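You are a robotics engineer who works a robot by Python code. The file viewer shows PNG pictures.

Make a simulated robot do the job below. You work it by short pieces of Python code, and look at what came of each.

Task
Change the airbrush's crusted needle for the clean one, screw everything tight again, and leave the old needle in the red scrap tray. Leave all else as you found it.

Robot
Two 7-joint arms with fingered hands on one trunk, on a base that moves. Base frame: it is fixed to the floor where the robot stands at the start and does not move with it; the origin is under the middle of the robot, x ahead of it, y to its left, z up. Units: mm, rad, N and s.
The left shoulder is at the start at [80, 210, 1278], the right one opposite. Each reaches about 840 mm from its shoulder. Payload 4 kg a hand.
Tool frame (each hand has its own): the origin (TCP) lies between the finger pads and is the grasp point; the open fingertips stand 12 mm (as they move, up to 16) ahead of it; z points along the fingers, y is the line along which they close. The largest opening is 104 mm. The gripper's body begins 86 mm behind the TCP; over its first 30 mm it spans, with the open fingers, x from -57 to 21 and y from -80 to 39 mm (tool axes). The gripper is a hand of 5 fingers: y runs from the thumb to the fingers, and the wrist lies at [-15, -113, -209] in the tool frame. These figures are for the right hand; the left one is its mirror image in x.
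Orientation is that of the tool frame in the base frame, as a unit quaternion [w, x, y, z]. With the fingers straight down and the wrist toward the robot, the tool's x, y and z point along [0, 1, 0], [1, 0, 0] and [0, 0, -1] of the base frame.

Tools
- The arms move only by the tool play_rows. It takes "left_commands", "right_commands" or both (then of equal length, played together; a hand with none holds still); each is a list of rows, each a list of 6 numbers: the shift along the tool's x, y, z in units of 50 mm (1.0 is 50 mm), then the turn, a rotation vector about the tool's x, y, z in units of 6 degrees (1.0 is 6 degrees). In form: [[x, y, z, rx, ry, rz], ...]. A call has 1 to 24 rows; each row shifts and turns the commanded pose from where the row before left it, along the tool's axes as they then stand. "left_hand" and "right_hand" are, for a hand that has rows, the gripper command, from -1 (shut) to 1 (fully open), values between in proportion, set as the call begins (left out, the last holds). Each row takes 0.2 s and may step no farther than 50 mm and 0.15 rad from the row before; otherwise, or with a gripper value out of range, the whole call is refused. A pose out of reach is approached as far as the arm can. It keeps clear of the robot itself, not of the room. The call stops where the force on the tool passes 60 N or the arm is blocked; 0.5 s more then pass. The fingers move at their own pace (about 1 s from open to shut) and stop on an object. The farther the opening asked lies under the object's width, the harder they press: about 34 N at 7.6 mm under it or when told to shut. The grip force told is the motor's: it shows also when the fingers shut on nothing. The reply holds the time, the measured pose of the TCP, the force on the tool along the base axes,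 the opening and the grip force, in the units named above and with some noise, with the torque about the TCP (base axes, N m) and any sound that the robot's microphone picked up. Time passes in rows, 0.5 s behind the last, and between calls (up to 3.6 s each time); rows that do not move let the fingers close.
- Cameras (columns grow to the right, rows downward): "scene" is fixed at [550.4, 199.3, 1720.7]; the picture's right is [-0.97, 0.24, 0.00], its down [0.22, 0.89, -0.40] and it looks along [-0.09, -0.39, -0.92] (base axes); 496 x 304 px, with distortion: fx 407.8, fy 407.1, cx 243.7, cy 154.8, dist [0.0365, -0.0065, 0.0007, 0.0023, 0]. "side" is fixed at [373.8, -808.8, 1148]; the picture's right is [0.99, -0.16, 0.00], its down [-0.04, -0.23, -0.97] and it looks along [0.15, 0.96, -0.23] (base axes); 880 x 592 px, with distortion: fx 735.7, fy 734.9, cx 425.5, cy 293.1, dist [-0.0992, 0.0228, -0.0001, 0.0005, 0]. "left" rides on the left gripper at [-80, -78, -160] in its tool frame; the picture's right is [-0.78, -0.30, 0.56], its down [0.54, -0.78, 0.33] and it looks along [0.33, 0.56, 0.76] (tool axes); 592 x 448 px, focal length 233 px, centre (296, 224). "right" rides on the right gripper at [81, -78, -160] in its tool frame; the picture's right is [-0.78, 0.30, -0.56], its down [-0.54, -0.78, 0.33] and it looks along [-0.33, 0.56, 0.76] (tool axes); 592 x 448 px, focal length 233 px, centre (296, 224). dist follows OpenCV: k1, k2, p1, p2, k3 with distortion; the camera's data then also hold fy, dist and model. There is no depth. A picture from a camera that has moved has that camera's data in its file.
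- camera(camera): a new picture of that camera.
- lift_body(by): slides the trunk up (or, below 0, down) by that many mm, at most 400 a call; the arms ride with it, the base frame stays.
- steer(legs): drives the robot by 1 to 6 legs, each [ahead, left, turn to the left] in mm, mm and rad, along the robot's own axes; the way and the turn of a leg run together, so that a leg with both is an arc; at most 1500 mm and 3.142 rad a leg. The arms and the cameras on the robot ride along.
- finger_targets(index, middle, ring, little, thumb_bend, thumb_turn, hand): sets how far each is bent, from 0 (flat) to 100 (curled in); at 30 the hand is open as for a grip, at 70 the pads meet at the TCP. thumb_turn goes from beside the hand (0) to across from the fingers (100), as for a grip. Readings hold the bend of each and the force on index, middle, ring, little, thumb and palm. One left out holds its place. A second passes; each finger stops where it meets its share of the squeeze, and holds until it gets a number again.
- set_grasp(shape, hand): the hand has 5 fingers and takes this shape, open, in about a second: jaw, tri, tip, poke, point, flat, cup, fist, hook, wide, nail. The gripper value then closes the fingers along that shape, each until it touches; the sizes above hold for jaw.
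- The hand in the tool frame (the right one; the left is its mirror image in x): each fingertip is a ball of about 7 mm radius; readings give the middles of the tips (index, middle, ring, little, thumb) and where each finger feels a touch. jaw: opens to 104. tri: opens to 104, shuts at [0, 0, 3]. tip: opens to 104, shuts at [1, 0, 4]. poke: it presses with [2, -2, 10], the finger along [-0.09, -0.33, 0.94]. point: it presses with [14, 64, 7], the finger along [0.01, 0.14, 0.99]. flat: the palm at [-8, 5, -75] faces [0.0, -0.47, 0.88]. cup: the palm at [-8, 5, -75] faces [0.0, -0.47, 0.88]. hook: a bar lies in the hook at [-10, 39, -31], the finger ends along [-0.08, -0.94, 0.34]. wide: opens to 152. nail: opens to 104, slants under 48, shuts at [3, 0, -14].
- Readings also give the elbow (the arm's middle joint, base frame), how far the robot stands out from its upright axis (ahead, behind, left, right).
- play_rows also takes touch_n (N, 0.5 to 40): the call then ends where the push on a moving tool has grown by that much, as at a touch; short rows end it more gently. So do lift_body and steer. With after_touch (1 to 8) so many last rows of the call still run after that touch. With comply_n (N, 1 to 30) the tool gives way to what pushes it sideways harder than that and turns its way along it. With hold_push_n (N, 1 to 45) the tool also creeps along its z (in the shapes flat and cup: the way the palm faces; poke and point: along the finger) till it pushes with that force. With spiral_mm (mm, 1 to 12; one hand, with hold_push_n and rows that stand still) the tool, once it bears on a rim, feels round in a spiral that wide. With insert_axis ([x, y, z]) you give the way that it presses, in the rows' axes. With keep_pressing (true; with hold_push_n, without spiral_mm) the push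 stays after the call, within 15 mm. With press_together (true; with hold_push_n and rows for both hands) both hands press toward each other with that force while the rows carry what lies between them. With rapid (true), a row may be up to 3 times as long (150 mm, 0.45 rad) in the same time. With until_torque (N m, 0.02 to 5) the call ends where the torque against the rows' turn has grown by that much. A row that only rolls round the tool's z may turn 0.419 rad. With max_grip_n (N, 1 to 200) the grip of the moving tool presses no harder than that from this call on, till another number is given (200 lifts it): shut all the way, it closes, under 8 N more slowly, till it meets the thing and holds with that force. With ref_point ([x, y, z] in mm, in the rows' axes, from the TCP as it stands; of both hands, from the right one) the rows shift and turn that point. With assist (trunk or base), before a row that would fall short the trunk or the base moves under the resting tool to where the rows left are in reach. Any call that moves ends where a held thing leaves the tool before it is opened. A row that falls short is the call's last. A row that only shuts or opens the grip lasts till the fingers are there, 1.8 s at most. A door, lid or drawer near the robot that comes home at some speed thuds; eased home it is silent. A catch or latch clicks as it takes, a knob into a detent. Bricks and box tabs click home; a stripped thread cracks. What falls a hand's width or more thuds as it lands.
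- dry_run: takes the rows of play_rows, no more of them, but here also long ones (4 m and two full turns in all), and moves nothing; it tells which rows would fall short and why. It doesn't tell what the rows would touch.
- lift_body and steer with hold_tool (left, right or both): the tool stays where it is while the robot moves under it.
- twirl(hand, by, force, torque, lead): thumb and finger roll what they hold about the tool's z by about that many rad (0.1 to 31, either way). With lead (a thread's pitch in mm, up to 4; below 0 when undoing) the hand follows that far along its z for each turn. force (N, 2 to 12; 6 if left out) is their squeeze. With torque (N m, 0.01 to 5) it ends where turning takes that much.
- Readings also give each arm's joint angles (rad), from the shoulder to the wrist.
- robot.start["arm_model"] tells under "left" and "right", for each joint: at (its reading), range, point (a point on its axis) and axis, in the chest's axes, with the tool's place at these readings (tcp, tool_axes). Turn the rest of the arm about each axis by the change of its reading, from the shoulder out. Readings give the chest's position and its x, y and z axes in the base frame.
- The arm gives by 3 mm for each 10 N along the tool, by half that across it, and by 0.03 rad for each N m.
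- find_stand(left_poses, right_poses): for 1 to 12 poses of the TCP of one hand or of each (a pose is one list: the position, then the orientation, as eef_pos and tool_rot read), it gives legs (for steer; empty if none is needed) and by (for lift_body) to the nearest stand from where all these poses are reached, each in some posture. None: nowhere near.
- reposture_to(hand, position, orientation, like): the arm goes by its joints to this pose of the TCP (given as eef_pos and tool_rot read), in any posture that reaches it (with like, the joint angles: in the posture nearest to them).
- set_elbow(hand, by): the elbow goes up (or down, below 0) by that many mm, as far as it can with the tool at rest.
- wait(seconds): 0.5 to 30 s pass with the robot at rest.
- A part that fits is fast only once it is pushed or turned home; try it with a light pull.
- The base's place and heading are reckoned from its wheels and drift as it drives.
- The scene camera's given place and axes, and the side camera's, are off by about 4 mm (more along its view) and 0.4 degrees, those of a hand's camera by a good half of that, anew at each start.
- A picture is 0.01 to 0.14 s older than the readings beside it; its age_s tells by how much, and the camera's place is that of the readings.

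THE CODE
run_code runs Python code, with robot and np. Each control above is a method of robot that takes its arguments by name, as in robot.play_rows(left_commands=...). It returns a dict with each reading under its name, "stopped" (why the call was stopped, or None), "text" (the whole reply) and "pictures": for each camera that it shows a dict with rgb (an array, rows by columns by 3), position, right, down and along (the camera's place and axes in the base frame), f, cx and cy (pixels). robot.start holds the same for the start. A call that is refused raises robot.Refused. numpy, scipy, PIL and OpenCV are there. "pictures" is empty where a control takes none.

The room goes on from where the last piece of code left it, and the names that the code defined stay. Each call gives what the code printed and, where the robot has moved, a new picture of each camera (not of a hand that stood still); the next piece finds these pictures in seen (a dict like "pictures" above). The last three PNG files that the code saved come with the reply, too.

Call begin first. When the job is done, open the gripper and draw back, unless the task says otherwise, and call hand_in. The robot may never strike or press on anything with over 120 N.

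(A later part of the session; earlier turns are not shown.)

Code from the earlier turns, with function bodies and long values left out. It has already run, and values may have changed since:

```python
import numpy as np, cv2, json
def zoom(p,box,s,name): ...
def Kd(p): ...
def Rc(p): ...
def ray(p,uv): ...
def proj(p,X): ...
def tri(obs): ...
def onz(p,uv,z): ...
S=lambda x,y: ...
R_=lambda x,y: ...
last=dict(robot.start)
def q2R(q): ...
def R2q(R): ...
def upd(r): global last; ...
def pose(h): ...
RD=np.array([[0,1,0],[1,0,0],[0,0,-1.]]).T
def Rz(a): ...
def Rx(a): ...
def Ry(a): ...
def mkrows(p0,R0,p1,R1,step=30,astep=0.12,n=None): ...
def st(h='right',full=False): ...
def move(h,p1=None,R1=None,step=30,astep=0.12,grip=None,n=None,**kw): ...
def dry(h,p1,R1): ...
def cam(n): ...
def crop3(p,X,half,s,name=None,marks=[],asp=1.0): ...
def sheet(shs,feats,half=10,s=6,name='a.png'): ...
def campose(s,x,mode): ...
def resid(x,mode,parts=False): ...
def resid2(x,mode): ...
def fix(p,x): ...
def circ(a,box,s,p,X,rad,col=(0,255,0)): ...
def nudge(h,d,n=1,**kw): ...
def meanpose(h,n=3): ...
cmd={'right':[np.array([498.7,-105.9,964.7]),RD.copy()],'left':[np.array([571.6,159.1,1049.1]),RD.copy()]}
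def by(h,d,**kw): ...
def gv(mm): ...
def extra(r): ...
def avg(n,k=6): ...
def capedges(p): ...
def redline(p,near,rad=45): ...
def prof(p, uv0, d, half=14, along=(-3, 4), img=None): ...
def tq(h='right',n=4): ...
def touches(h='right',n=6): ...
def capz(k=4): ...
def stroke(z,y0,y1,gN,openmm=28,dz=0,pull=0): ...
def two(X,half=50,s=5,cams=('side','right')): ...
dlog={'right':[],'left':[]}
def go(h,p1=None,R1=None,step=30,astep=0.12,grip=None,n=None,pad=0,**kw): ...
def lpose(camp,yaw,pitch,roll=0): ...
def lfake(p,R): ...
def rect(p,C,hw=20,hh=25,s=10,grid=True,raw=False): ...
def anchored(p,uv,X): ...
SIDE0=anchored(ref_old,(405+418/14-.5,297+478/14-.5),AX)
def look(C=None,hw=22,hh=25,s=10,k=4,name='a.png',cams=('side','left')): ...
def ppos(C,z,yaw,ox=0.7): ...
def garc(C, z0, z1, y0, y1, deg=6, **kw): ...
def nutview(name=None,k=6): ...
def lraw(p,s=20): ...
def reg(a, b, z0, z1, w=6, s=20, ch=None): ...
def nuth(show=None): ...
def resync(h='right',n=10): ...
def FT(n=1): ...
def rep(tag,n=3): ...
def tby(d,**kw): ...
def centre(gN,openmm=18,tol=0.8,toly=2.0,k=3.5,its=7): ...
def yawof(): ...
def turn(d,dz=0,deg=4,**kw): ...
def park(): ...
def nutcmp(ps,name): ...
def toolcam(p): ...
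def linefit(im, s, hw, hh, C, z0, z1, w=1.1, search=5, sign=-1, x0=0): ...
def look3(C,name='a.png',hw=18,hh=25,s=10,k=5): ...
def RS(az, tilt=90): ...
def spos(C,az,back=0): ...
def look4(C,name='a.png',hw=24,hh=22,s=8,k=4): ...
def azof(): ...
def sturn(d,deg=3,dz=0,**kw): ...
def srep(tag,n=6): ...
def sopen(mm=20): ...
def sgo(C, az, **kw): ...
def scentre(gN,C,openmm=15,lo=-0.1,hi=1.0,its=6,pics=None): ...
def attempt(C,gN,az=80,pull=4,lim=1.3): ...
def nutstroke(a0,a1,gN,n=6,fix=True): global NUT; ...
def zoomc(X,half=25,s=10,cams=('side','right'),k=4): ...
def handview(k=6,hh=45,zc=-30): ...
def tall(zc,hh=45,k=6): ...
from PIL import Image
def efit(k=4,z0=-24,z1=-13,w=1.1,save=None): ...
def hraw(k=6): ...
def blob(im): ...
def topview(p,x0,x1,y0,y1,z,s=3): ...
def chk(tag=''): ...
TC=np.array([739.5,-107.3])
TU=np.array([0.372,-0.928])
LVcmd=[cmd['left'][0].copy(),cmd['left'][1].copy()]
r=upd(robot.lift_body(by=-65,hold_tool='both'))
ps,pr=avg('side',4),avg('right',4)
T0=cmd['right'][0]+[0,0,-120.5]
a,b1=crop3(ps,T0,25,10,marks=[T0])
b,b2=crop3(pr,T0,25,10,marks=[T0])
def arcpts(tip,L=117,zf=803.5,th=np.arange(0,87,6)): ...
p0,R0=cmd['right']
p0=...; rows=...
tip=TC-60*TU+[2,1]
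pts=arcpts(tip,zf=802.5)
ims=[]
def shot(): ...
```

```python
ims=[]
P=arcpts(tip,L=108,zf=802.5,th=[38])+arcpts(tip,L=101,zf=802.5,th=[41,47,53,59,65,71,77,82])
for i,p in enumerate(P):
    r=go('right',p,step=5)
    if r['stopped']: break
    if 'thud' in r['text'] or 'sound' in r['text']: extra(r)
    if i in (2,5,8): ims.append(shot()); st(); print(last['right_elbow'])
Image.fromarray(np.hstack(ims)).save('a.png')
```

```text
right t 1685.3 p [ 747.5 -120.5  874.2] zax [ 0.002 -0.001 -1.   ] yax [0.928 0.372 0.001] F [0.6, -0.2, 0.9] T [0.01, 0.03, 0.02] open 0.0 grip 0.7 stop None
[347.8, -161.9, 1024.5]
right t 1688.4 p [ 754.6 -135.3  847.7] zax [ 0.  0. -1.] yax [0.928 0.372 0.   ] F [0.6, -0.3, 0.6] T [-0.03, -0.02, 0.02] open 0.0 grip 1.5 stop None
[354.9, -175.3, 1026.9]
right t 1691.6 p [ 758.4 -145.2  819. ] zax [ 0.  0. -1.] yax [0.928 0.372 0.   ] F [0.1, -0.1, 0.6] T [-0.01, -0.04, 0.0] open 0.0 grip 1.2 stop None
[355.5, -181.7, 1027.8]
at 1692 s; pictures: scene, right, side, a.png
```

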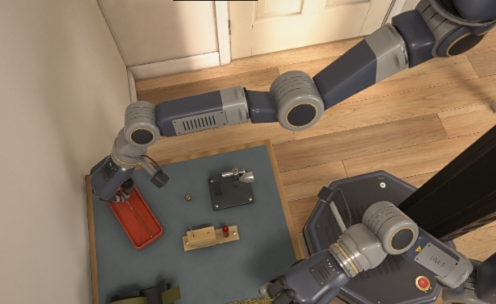

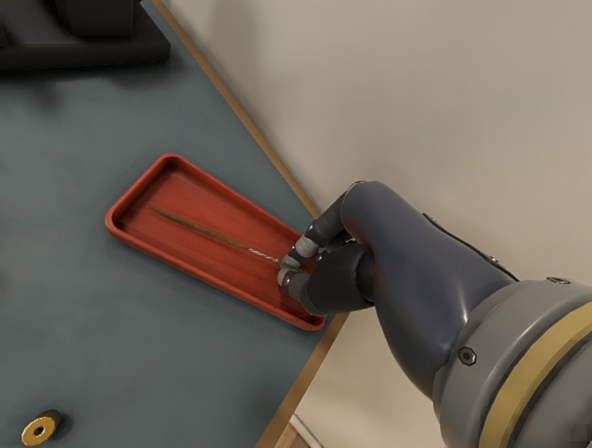

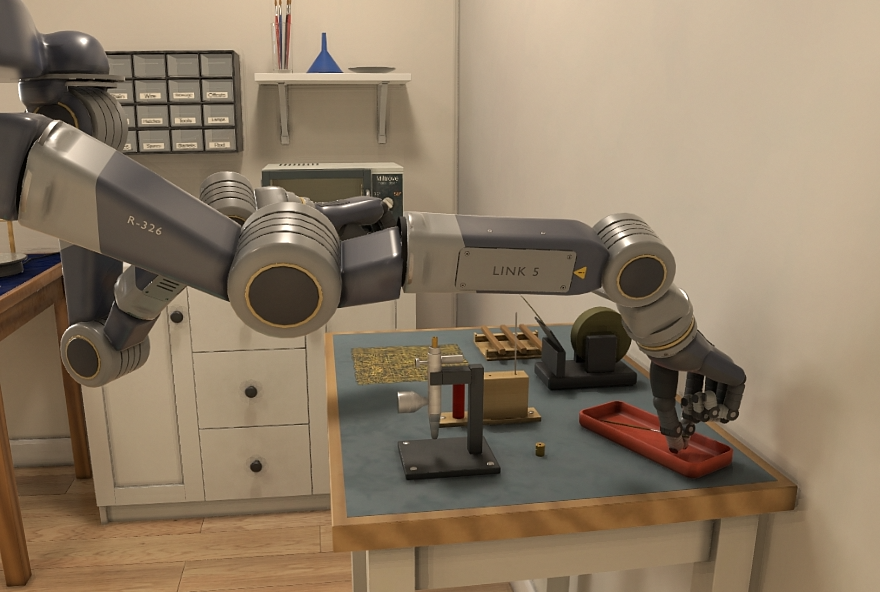

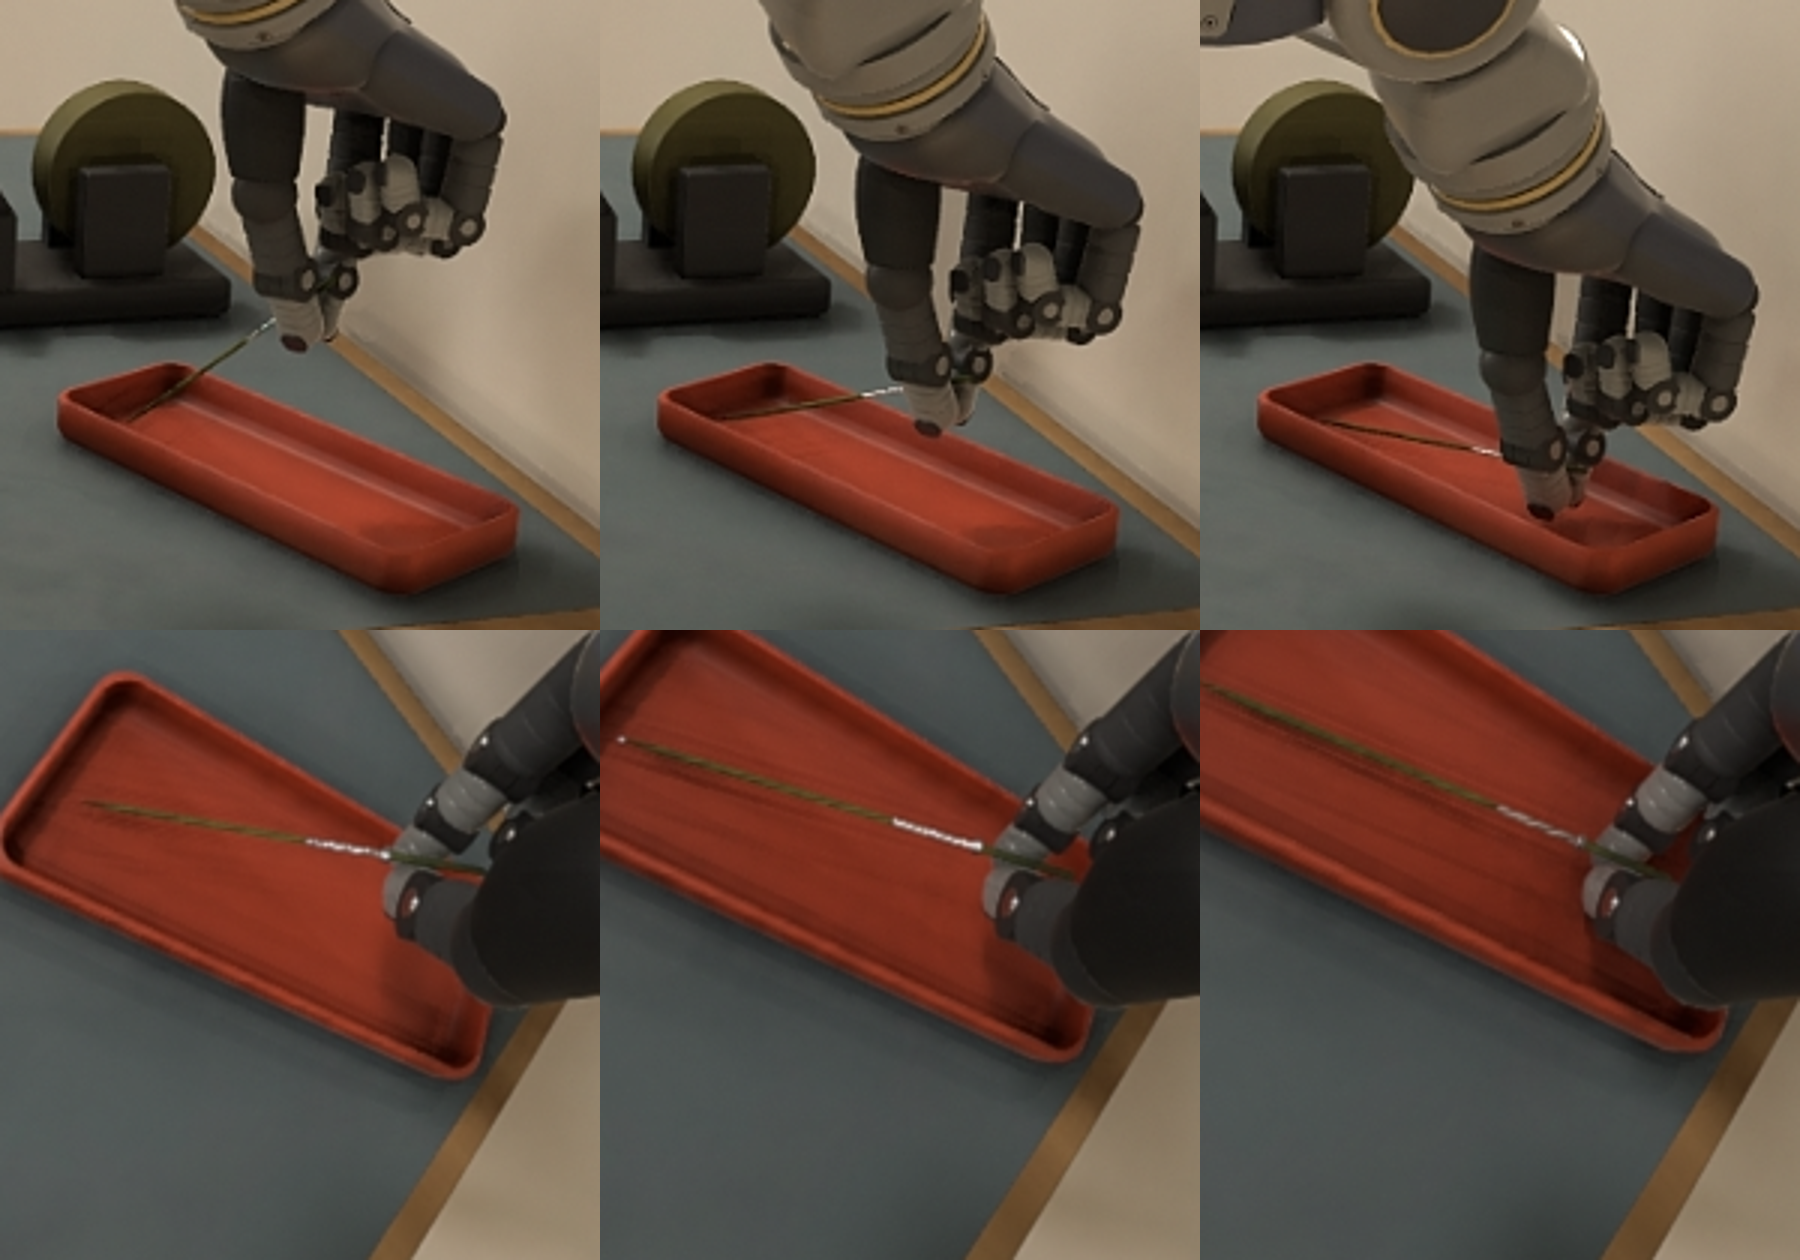

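```python
by('right',[0,0,-3],n=1)
r=go('right',grip=gv(10),n=5); extra(r); a=shot()
by('right',[0,0,40],step=10); b=shot()
by('right',[0,0,70],step=20); st()
Image.fromarray(np.hstack([a,b,shot()])).save('a.png')
```

```text
right_mean force: [0.11, -0.18, 0.06]
right t 1696.5 p [ 757.3 -143.6  926.9] zax [ 0.002 -0.001 -1.   ] yax [0.928 0.372 0.001] F [-0.4, 0.0, 1.0] T [0.02, -0.02, -0.02] open 10.4 grip 0.1 stop None
at 1697 s; pictures: scene, right, side, a.png
```

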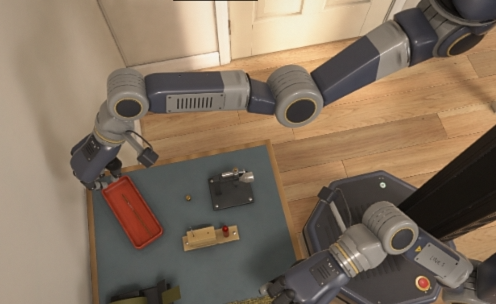

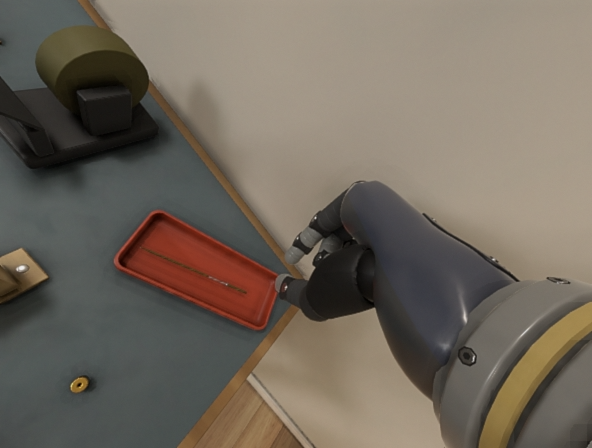

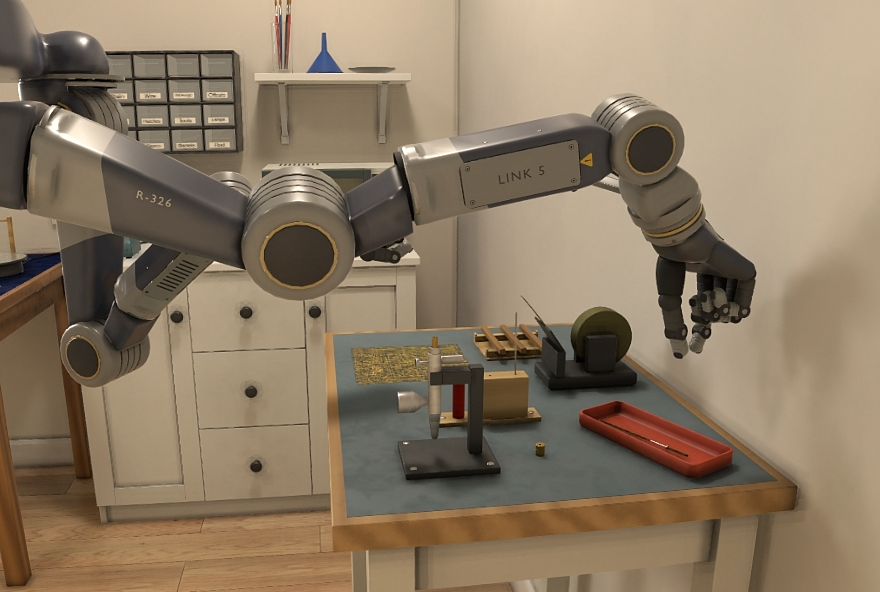

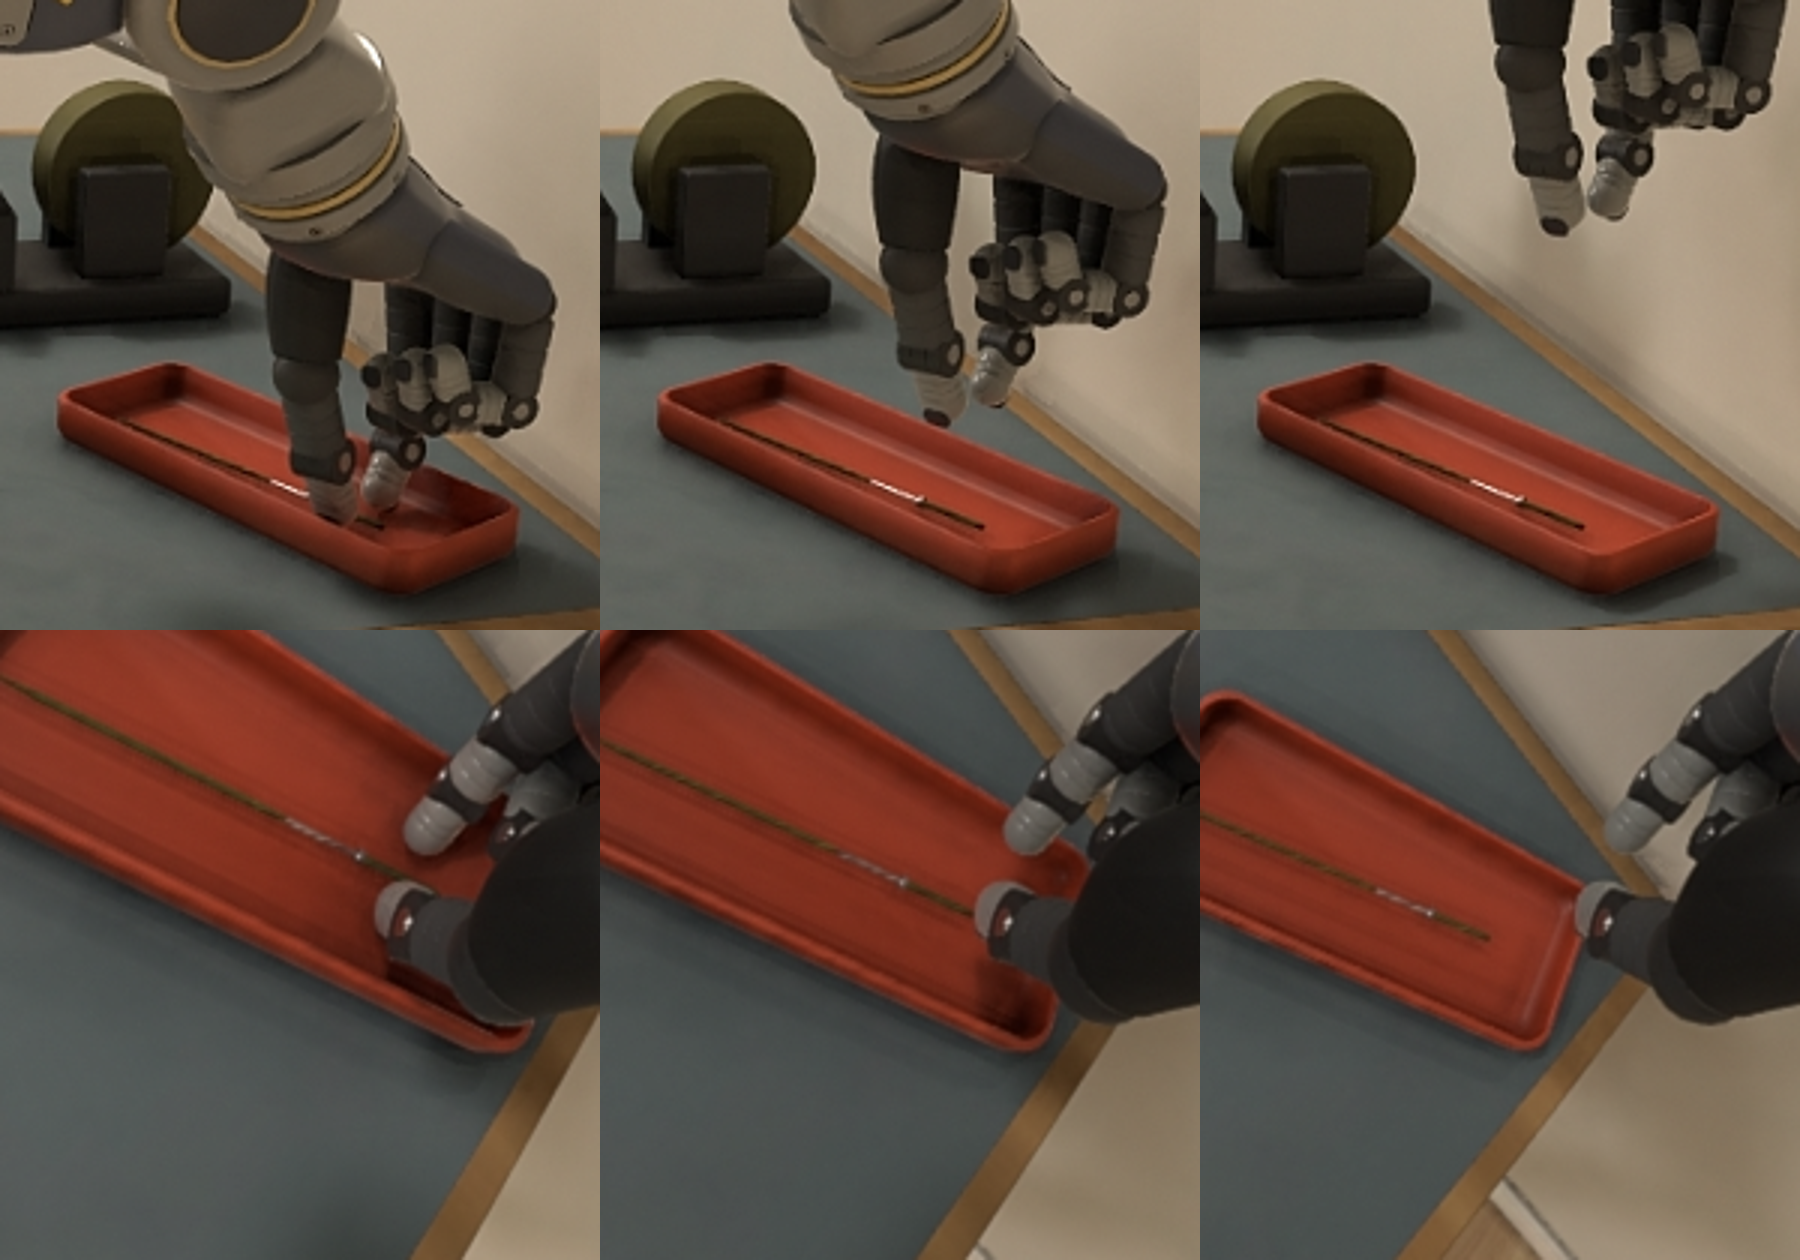

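```python
r=upd(robot.lift_body(by=172,hold_tool='left')); print(r['stopped'],last['chest position']); st(); st('left')
cmd['right'][0]=cmd['right'][0]+[0,0,172]
print(dry('right',[612,-8,1000],RD)[:100])
go('right',[612,-8,1000],RD,step=25,grip=gv(14)); st(); print(np.round(dlog['right'][-3:],1),last['right_elbow'])
go('right',[612,-8,960],step=10); st(); print(np.round(dlog['right'][-3:],1))
CN=np.array([612.6,-7.4,920])
ps=avg('side',6); pl=avg('left',6); v=toolcam(avg('right',6))
Image.fromarray(np.hstack([rect(ps,CN+[0,0,5],18,45,10),rect(pl,CN+[0,0,5],18,45,10),rect(v,[0,0,-35],18,45,10)])).save('a.png')
```

```text
None [2.6, 0.1, 1316.0]
right t 1699.8 p [ 756.8 -143.7 1096.8] zax [ 0.002 -0.001 -1.   ] yax [0.928 0.372 0.001] F [-0.5, 0.2, 0.2] T [0.02, -0.02, 0.03] open 10.4 grip 0.1 stop None
left t 1699.8 p [495.8 158.9 960.3] zax [ 0.603  0.222 -0.766] yax [0.72  0.261 0.643] F [0.2, -0.6, 0.6] T [0.04, 0.01, 0.0] open 96.2 grip 0.0 stop None
every row is in reach
right fingertips at the last pose, as now bent (base frame): [[625.0, -7.0, 99
right t 1702.2 p [611.9  -7.1 998.7] zax [ 0.     0.003 -1.   ] yax [ 1.    -0.006 -0.   ] F [0.0, 0.6, -0.3] T [-0.01, -0.02, -0.01] open 14.8 grip 0.1 stop None
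[[ 1.5 -0.6 -0.7]
 [ 0.9 -0.2 -0.2]
 [-0.1  0.9 -1.3]] [233.6, -98.9, 1080.9]
right t 1703.5 p [612.8  -7.8 958.5] zax [-0.001  0.004 -1.   ] yax [ 1.    -0.003 -0.001] F [0.2, -0.4, -0.1] T [0.01, -0.01, 0.0] open 14.8 grip 0.1 stop None
[[ 0.9 -0.2 -0.2]
 [-0.1  0.9 -1.3]
 [ 0.8  0.2 -1.5]]
at 1703 s; pictures: scene, right, side, a.png
```

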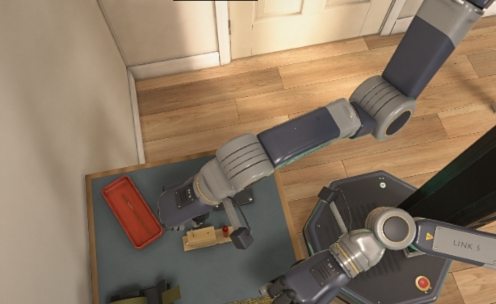

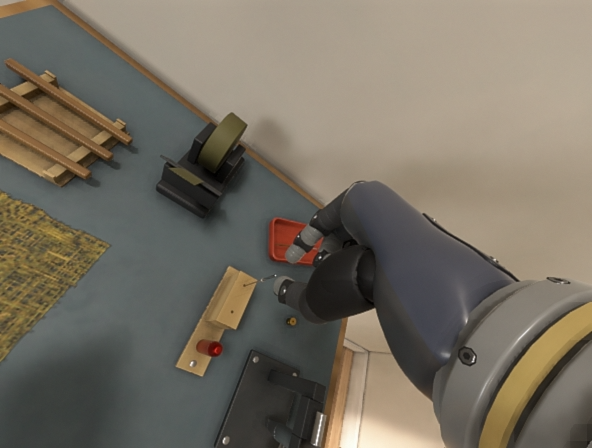

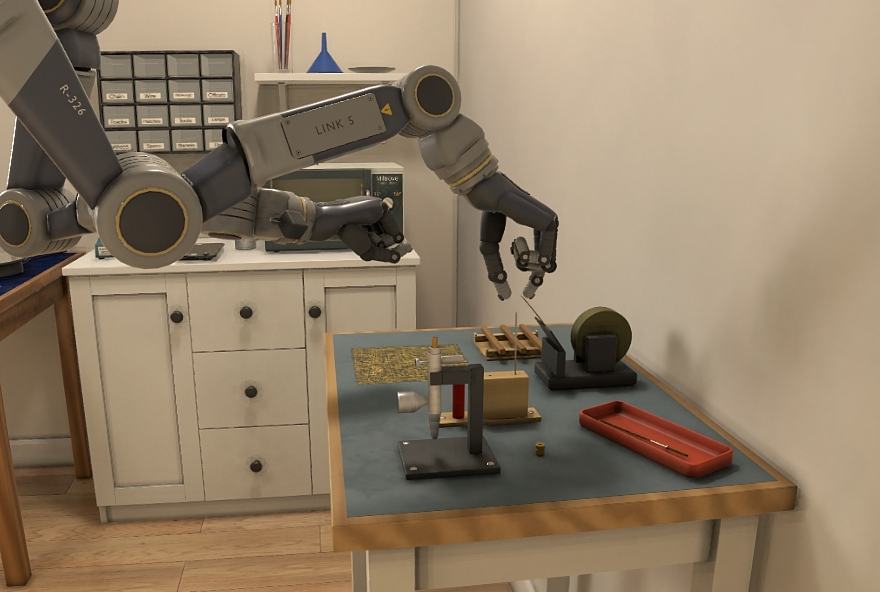

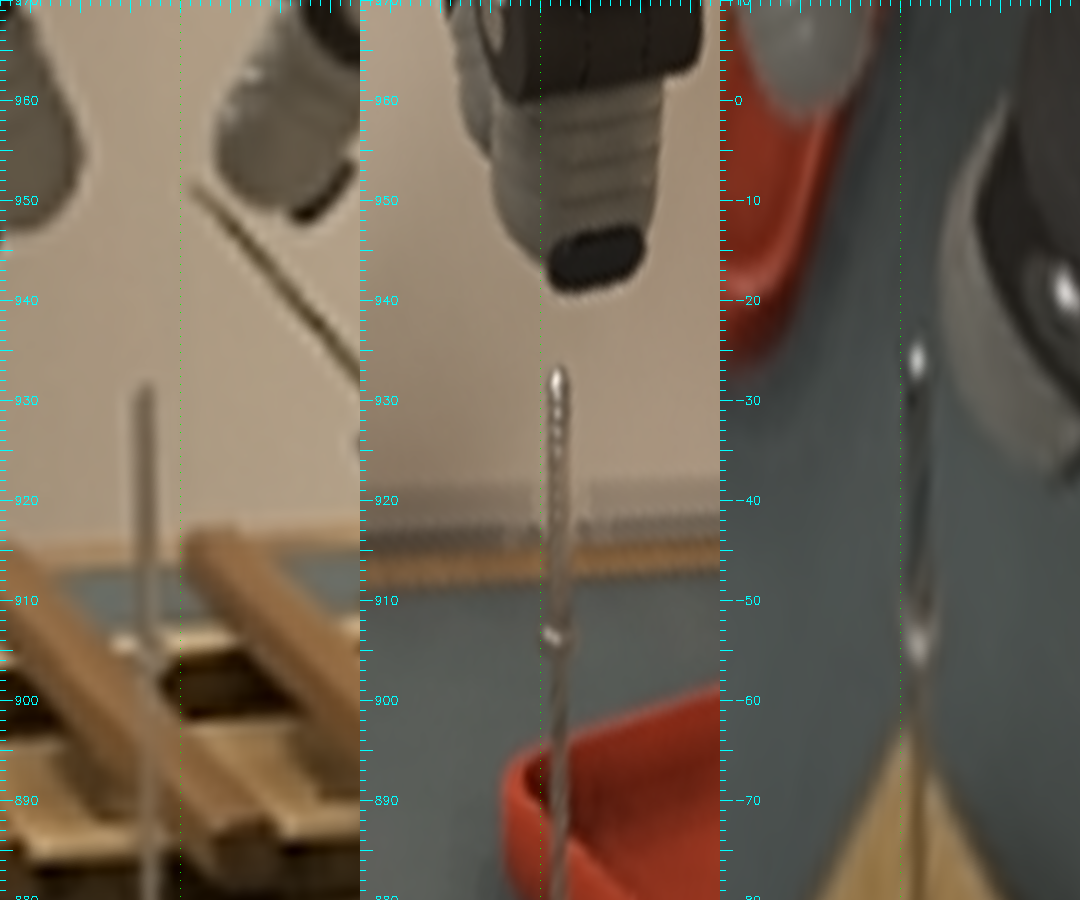

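```python
go('right',[611.0,-9.0,926.5],step=6); st()
def needle_off(C,save='a.png',zc=None):
    ps=avg('side',8); pl=avg('left',6); v=toolcam(avg('right',8))
    q=dict(SIDE0); q['f32']=ps['f32']; q['rgb']=ps['rgb']
    S,_=rect(q,C,18,25,10,raw=True); V,_=rect(v,[0,0,-5],18,25,10,raw=True)
    Image.fromarray(np.hstack([rect(q,C,18,25,10),rect(pl,C,18,25,10),rect(v,[0,0,-5],18,25,10)])).save(save)
    return S,V
S,V=needle_off(np.array([612.6,-7.4,920]))
print('side needle',linefit(S,10,18,25,[0,0,920],919,929,x0=-3.5,search=3),'e',linefit(V,10,18,25,[0,0,-5],-12,2))
g=S.mean(2)[int((25-1.5)*10):int((25-0.0)*10)].mean(0); print(np.round(g[::5]).astype(int))
```

```text
right t 1705.1 p [612.5  -8.5 924.6] zax [-0.001  0.004 -1.   ] yax [ 1.    -0.003 -0.001] F [0.3, -0.2, -0.8] T [-0.02, 0.02, -0.04] open 14.8 grip 0.1 stop None
side needle (np.float64(-0.55), np.float64(0.0), np.float64(0.0), 11) e (np.float64(0.76), np.float64(-0.0373), np.float64(0.07), 7)
[ 82  81  81  81  82  83  83  81  78  77  78  78  79  79  79  78  75  72
  68  60  70 103 139 157 153 150 149 148 149 150 156 161 146 117  90  75
  78 102 135 157 156 152 151 151 154 158 153 143 124 102  83  72  72  71
  71  71  72  72  73  74  75  76  77  78  79  78  78  78  78  79  82  81]
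at 1705 s; pictures: scene, right, side, a.png
```

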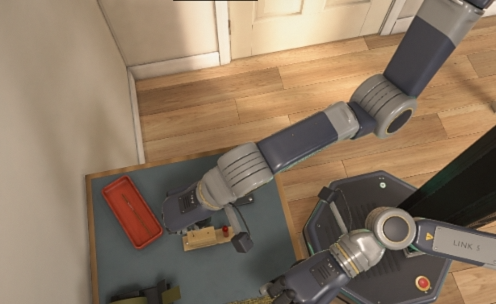

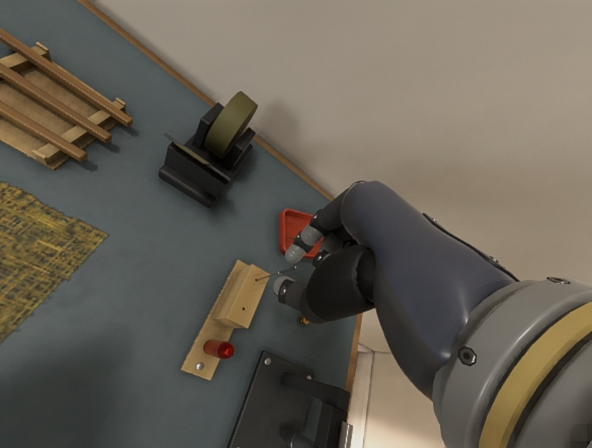

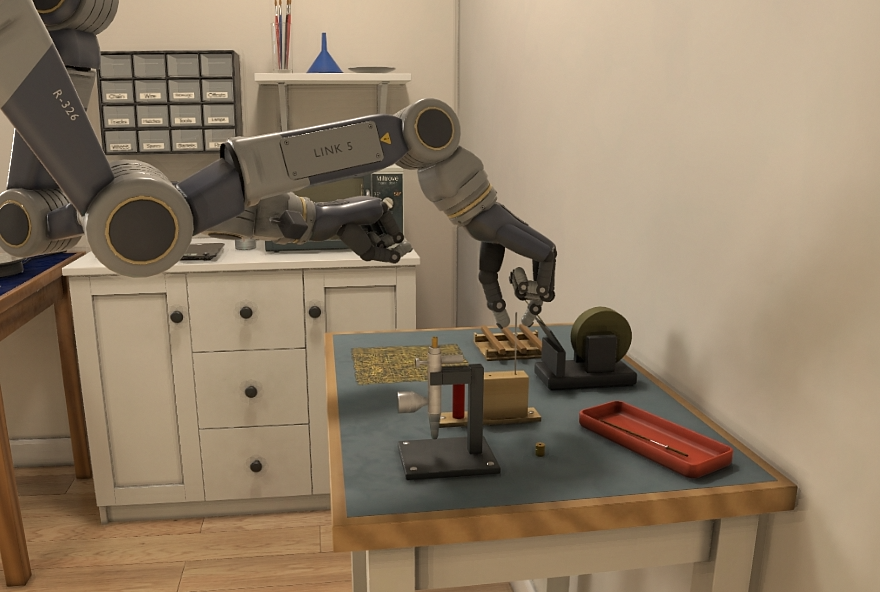

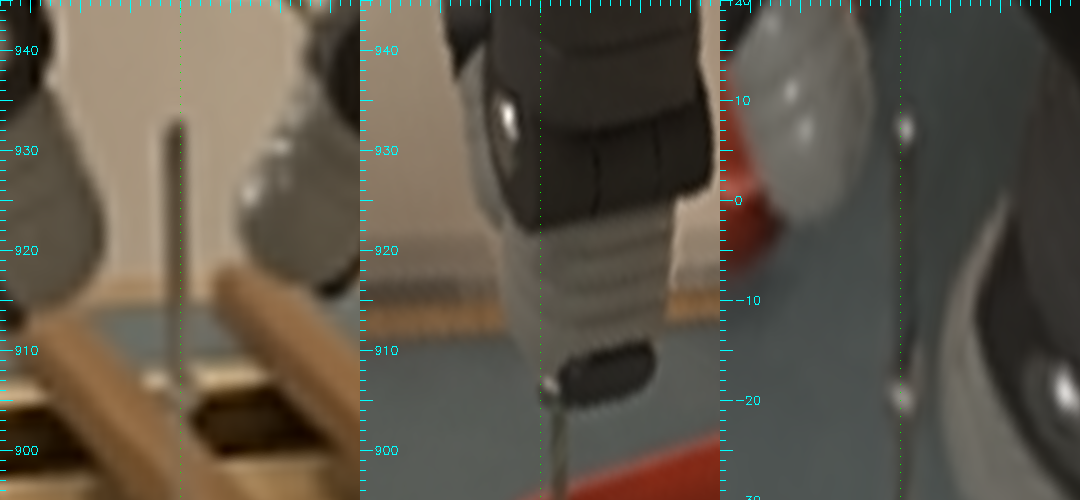

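```python
by('right',[0.2,-0.5,0],n=1)
S,V=needle_off(np.array([612.6,-7.4,920]),'a.png')
g=S.mean(2)[int((25-1.5)*10):int((25-0.0)*10)].mean(0); print(np.round(g[::5]).astype(int))
g=V.mean(2)[210:260].mean(0); print(np.round(g[130:230:4]).astype(int))
r=go('right',grip=-1,n=10,max_grip_n=1); st(full=True)
print(touches(n=8))
S,V=needle_off(np.array([612.6,-7.4,920]),'b.png')
```

```text
[ 78  79  79  79  79  79  79  79  79  78  77  77  78  79  79  78  77  77
  75  71  69  64  69 100 138 162 158 151 150 151 157 163 146 114  85  70
  75 100 135 159 158 153 152 150 151 152 155 160 156 146 129 106  87  73
  72  74  73  73  74  75  76  77  78  79  80  81  81  81  79  79  82  85]
[71 71 71 72 72 73 73 73 72 72 71 69 66 64 62 60 58 58 59 59 59 59 60 59
 59]
right t 1708.7 p [611.4  -9.5 925.6] zax [-0.001  0.004 -1.   ] yax [ 1.    -0.003 -0.001] F [-0.1, 0.0, -0.2] T [0.03, -0.01, -0.01] open 0.4 grip 0.9 stop None
  tips [[1.7, 8.2, 3.9], [-8.3, -4.3, -49.4], [-25.3, -6.3, -57.1], [-36.8, -7.5, -63.2], [0.1, -7.8, 3.2]] ff [0.6, 0.0, 0.0, 0.0, 0.7, 0.0] bend [68.0, 94.0, 96.0, 97.0, 70.0, 100.0] j [-0.574, 0.656, 0.278, 1.101, -0.386, -1.124, 0.36]
([[1.2, 1.9, 4.0], [1.1, -0.1, 3.1]], 'Ttool', array([-0.01 ,  0.006, -0.004]), 'Ftool', array([ 0.1, -0. ,  0. ]), 'open', 1.8, 1.2)
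at 1713 s; pictures: scene, right, side, a.png, b.png
```

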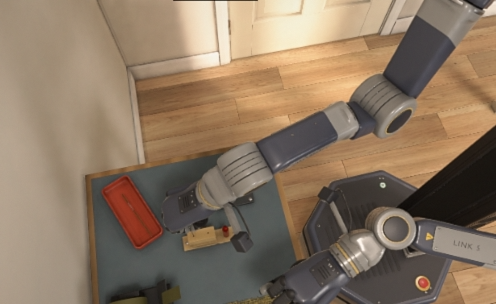

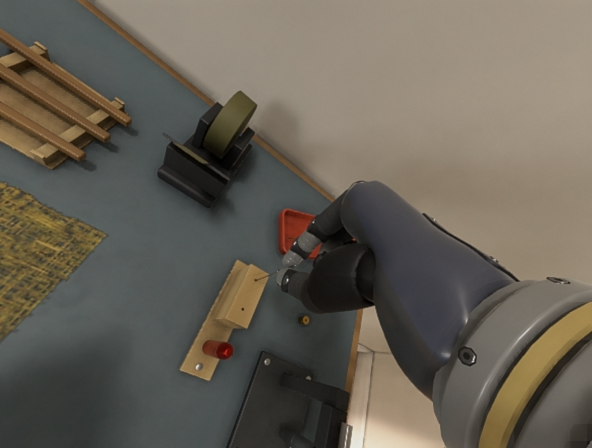

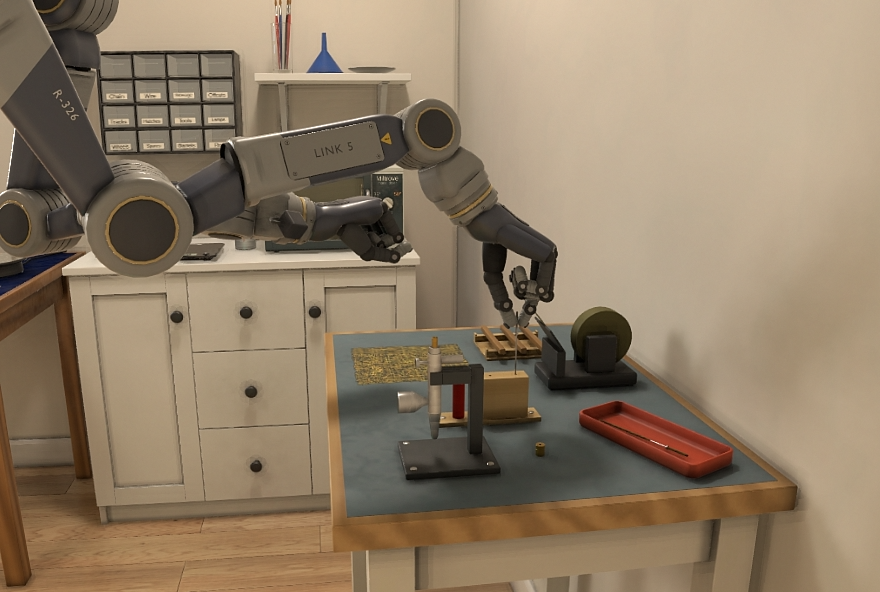

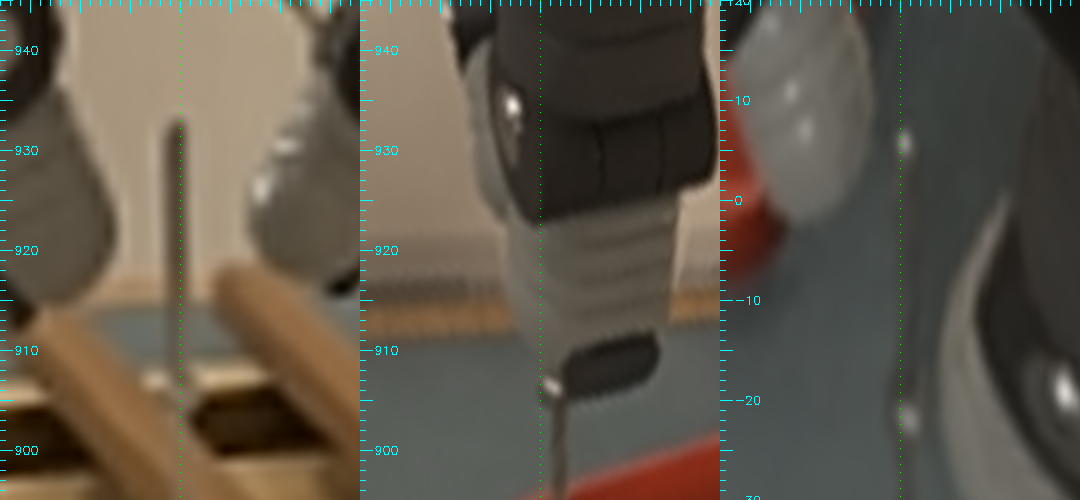

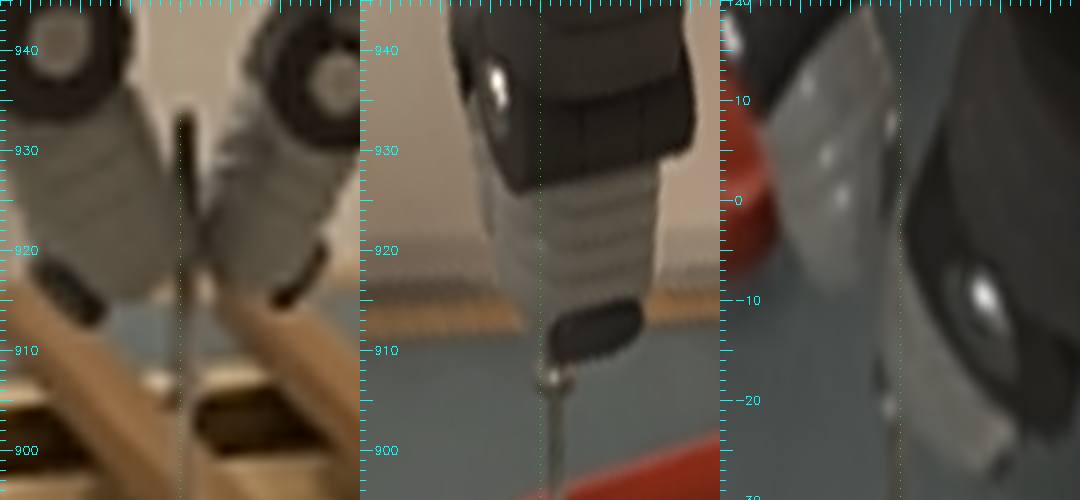

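```python
def tcx(n=8):
    t=touches(n=n); return t[0],last['right_fingertips'][0],last['right_fingertips'][4],last['right_finger forces'][0],last['right_finger forces'][4]
ims=[handview(6,35,-15)]
by('right',[0,0,25],step=5); ims.append(handview(6,35,-15)); print(tcx(10)); ims.append(handview(6,35,-15))
upd(robot.wait(seconds=8)); print(tcx(10)); ims.append(handview(6,35,-15))
Image.fromarray(np.hstack(ims)).save('a.png')
ps=avg('side',6); pl=avg('left',6); q=dict(SIDE0); q['f32']=ps['f32']; q['rgb']=ps['rgb']
Image.fromarray(np.hstack([rect(q,[612.6,-7.4,905],18,60,8),rect(pl,[612.6,-7.4,905],18,60,8)])).save('b.png')
```

```text
([[1.2, 2.0, 4.0], [0.8, 0.0, 2.8]], [1.7, 8.2, 3.9], [0.0, -6.4, 2.9], 1.0, 1.0)
([[1.0, 2.2, 4.0], [1.2, 0.1, 3.0]], [1.7, 8.2, 3.9], [0.0, -6.4, 2.9], 1.1, 1.0)
at 1732 s; pictures: scene, right, side, a.png, b.png
```

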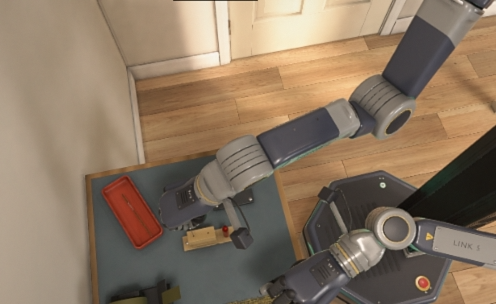

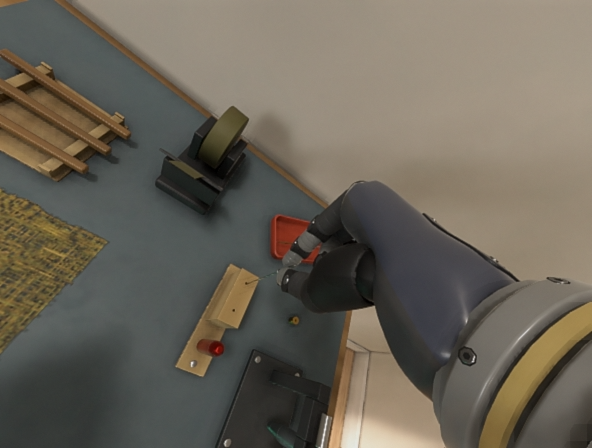

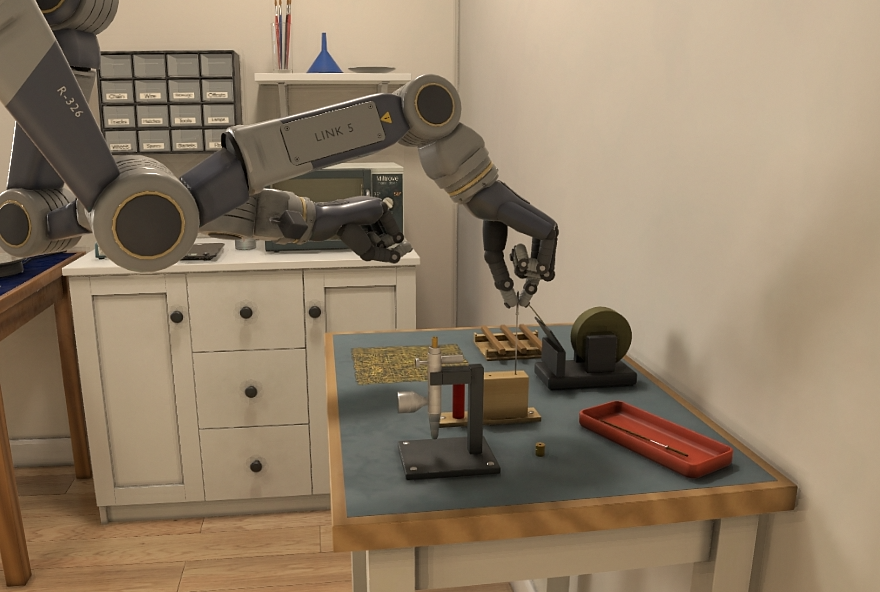

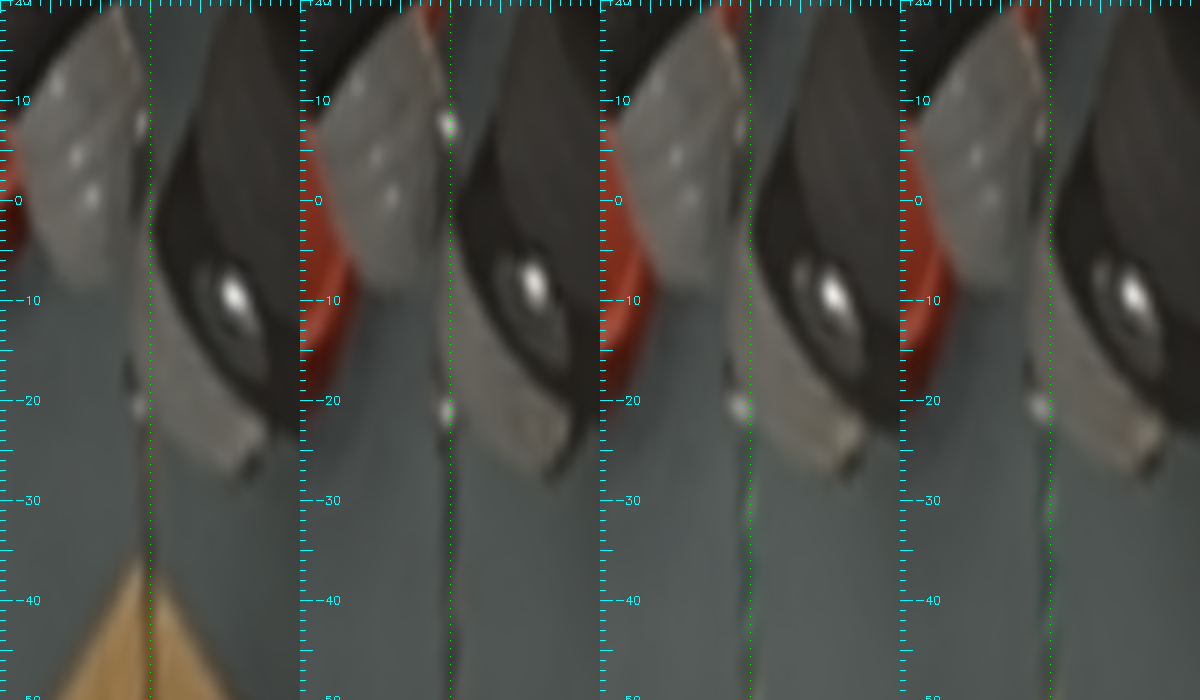

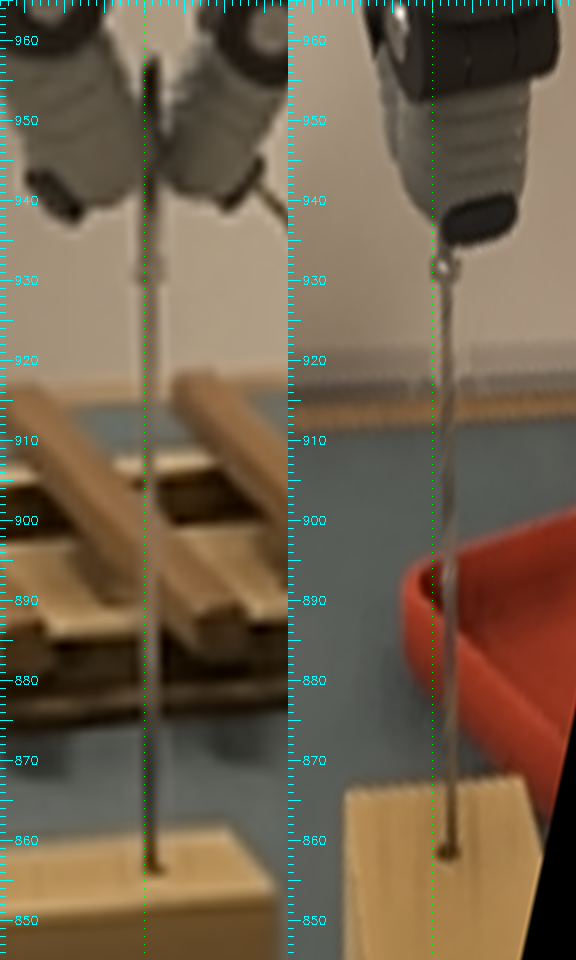

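```python
by('right',[0,0,40],step=5); print(last['right_finger forces'],last.get('right_touch'))
go('right',[611,-9.5,1078],step=10); print(last['right_finger forces'],last.get('right_touch'))
go('right',[530,-108,1078],step=10); st(); print(last['right_finger forces'],last.get('right_touch'))
go('left',*LVcmd,step=12); st('left'); print(last['right_finger forces'],last.get('right_touch'))
upd(robot.wait(seconds=1))
BG=look([498.9,-105.4,950],15,25,10,10,None)
Image.fromarray(np.hstack([BG['im'],look([498.9,-105.4,950],45,25,10,4,None)['im'][:,:900],handview(6,25,-10)])).save('a.png')
```

```text
[1.0, 0.0, 0.0, 0.1, 1.0, 0.1] [[1.2, 1.7, 4.1], None, None, None, [2.3, -0.2, 3.2]]
[1.1, 0.0, 0.0, 0.0, 1.0, 0.0] [[0.5, 2.6, 4.2], None, None, None, [1.5, 0.3, 3.8]]
right t 1739.3 p [ 531.2 -108.  1075.6] zax [-0.001  0.004 -1.   ] yax [ 1.    -0.003 -0.001] F [-0.1, -0.7, 0.6] T [0.04, 0.01, 0.0] open 1.4 grip 1.0 stop None
[1.0, 0.0, 0.1, 0.0, 0.9, 0.0] [[1.0, 2.2, 3.8], None, None, None, [1.0, 0.1, 2.7]]
left t 1742.6 p [516.2  26.9 919.6] zax [ 0.604  0.223 -0.765] yax [0.72  0.258 0.644] F [0.9, 0.1, 0.4] T [-0.02, 0.01, -0.01] open 96.2 grip 0.2 stop None
[1.0, 0.0, 0.0, 0.0, 1.0, 0.1] [[1.3, 2.6, 4.4], None, None, None, [0.9, -0.1, 2.5]]
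at 1744 s; pictures: scene, right, left, side, a.png
```

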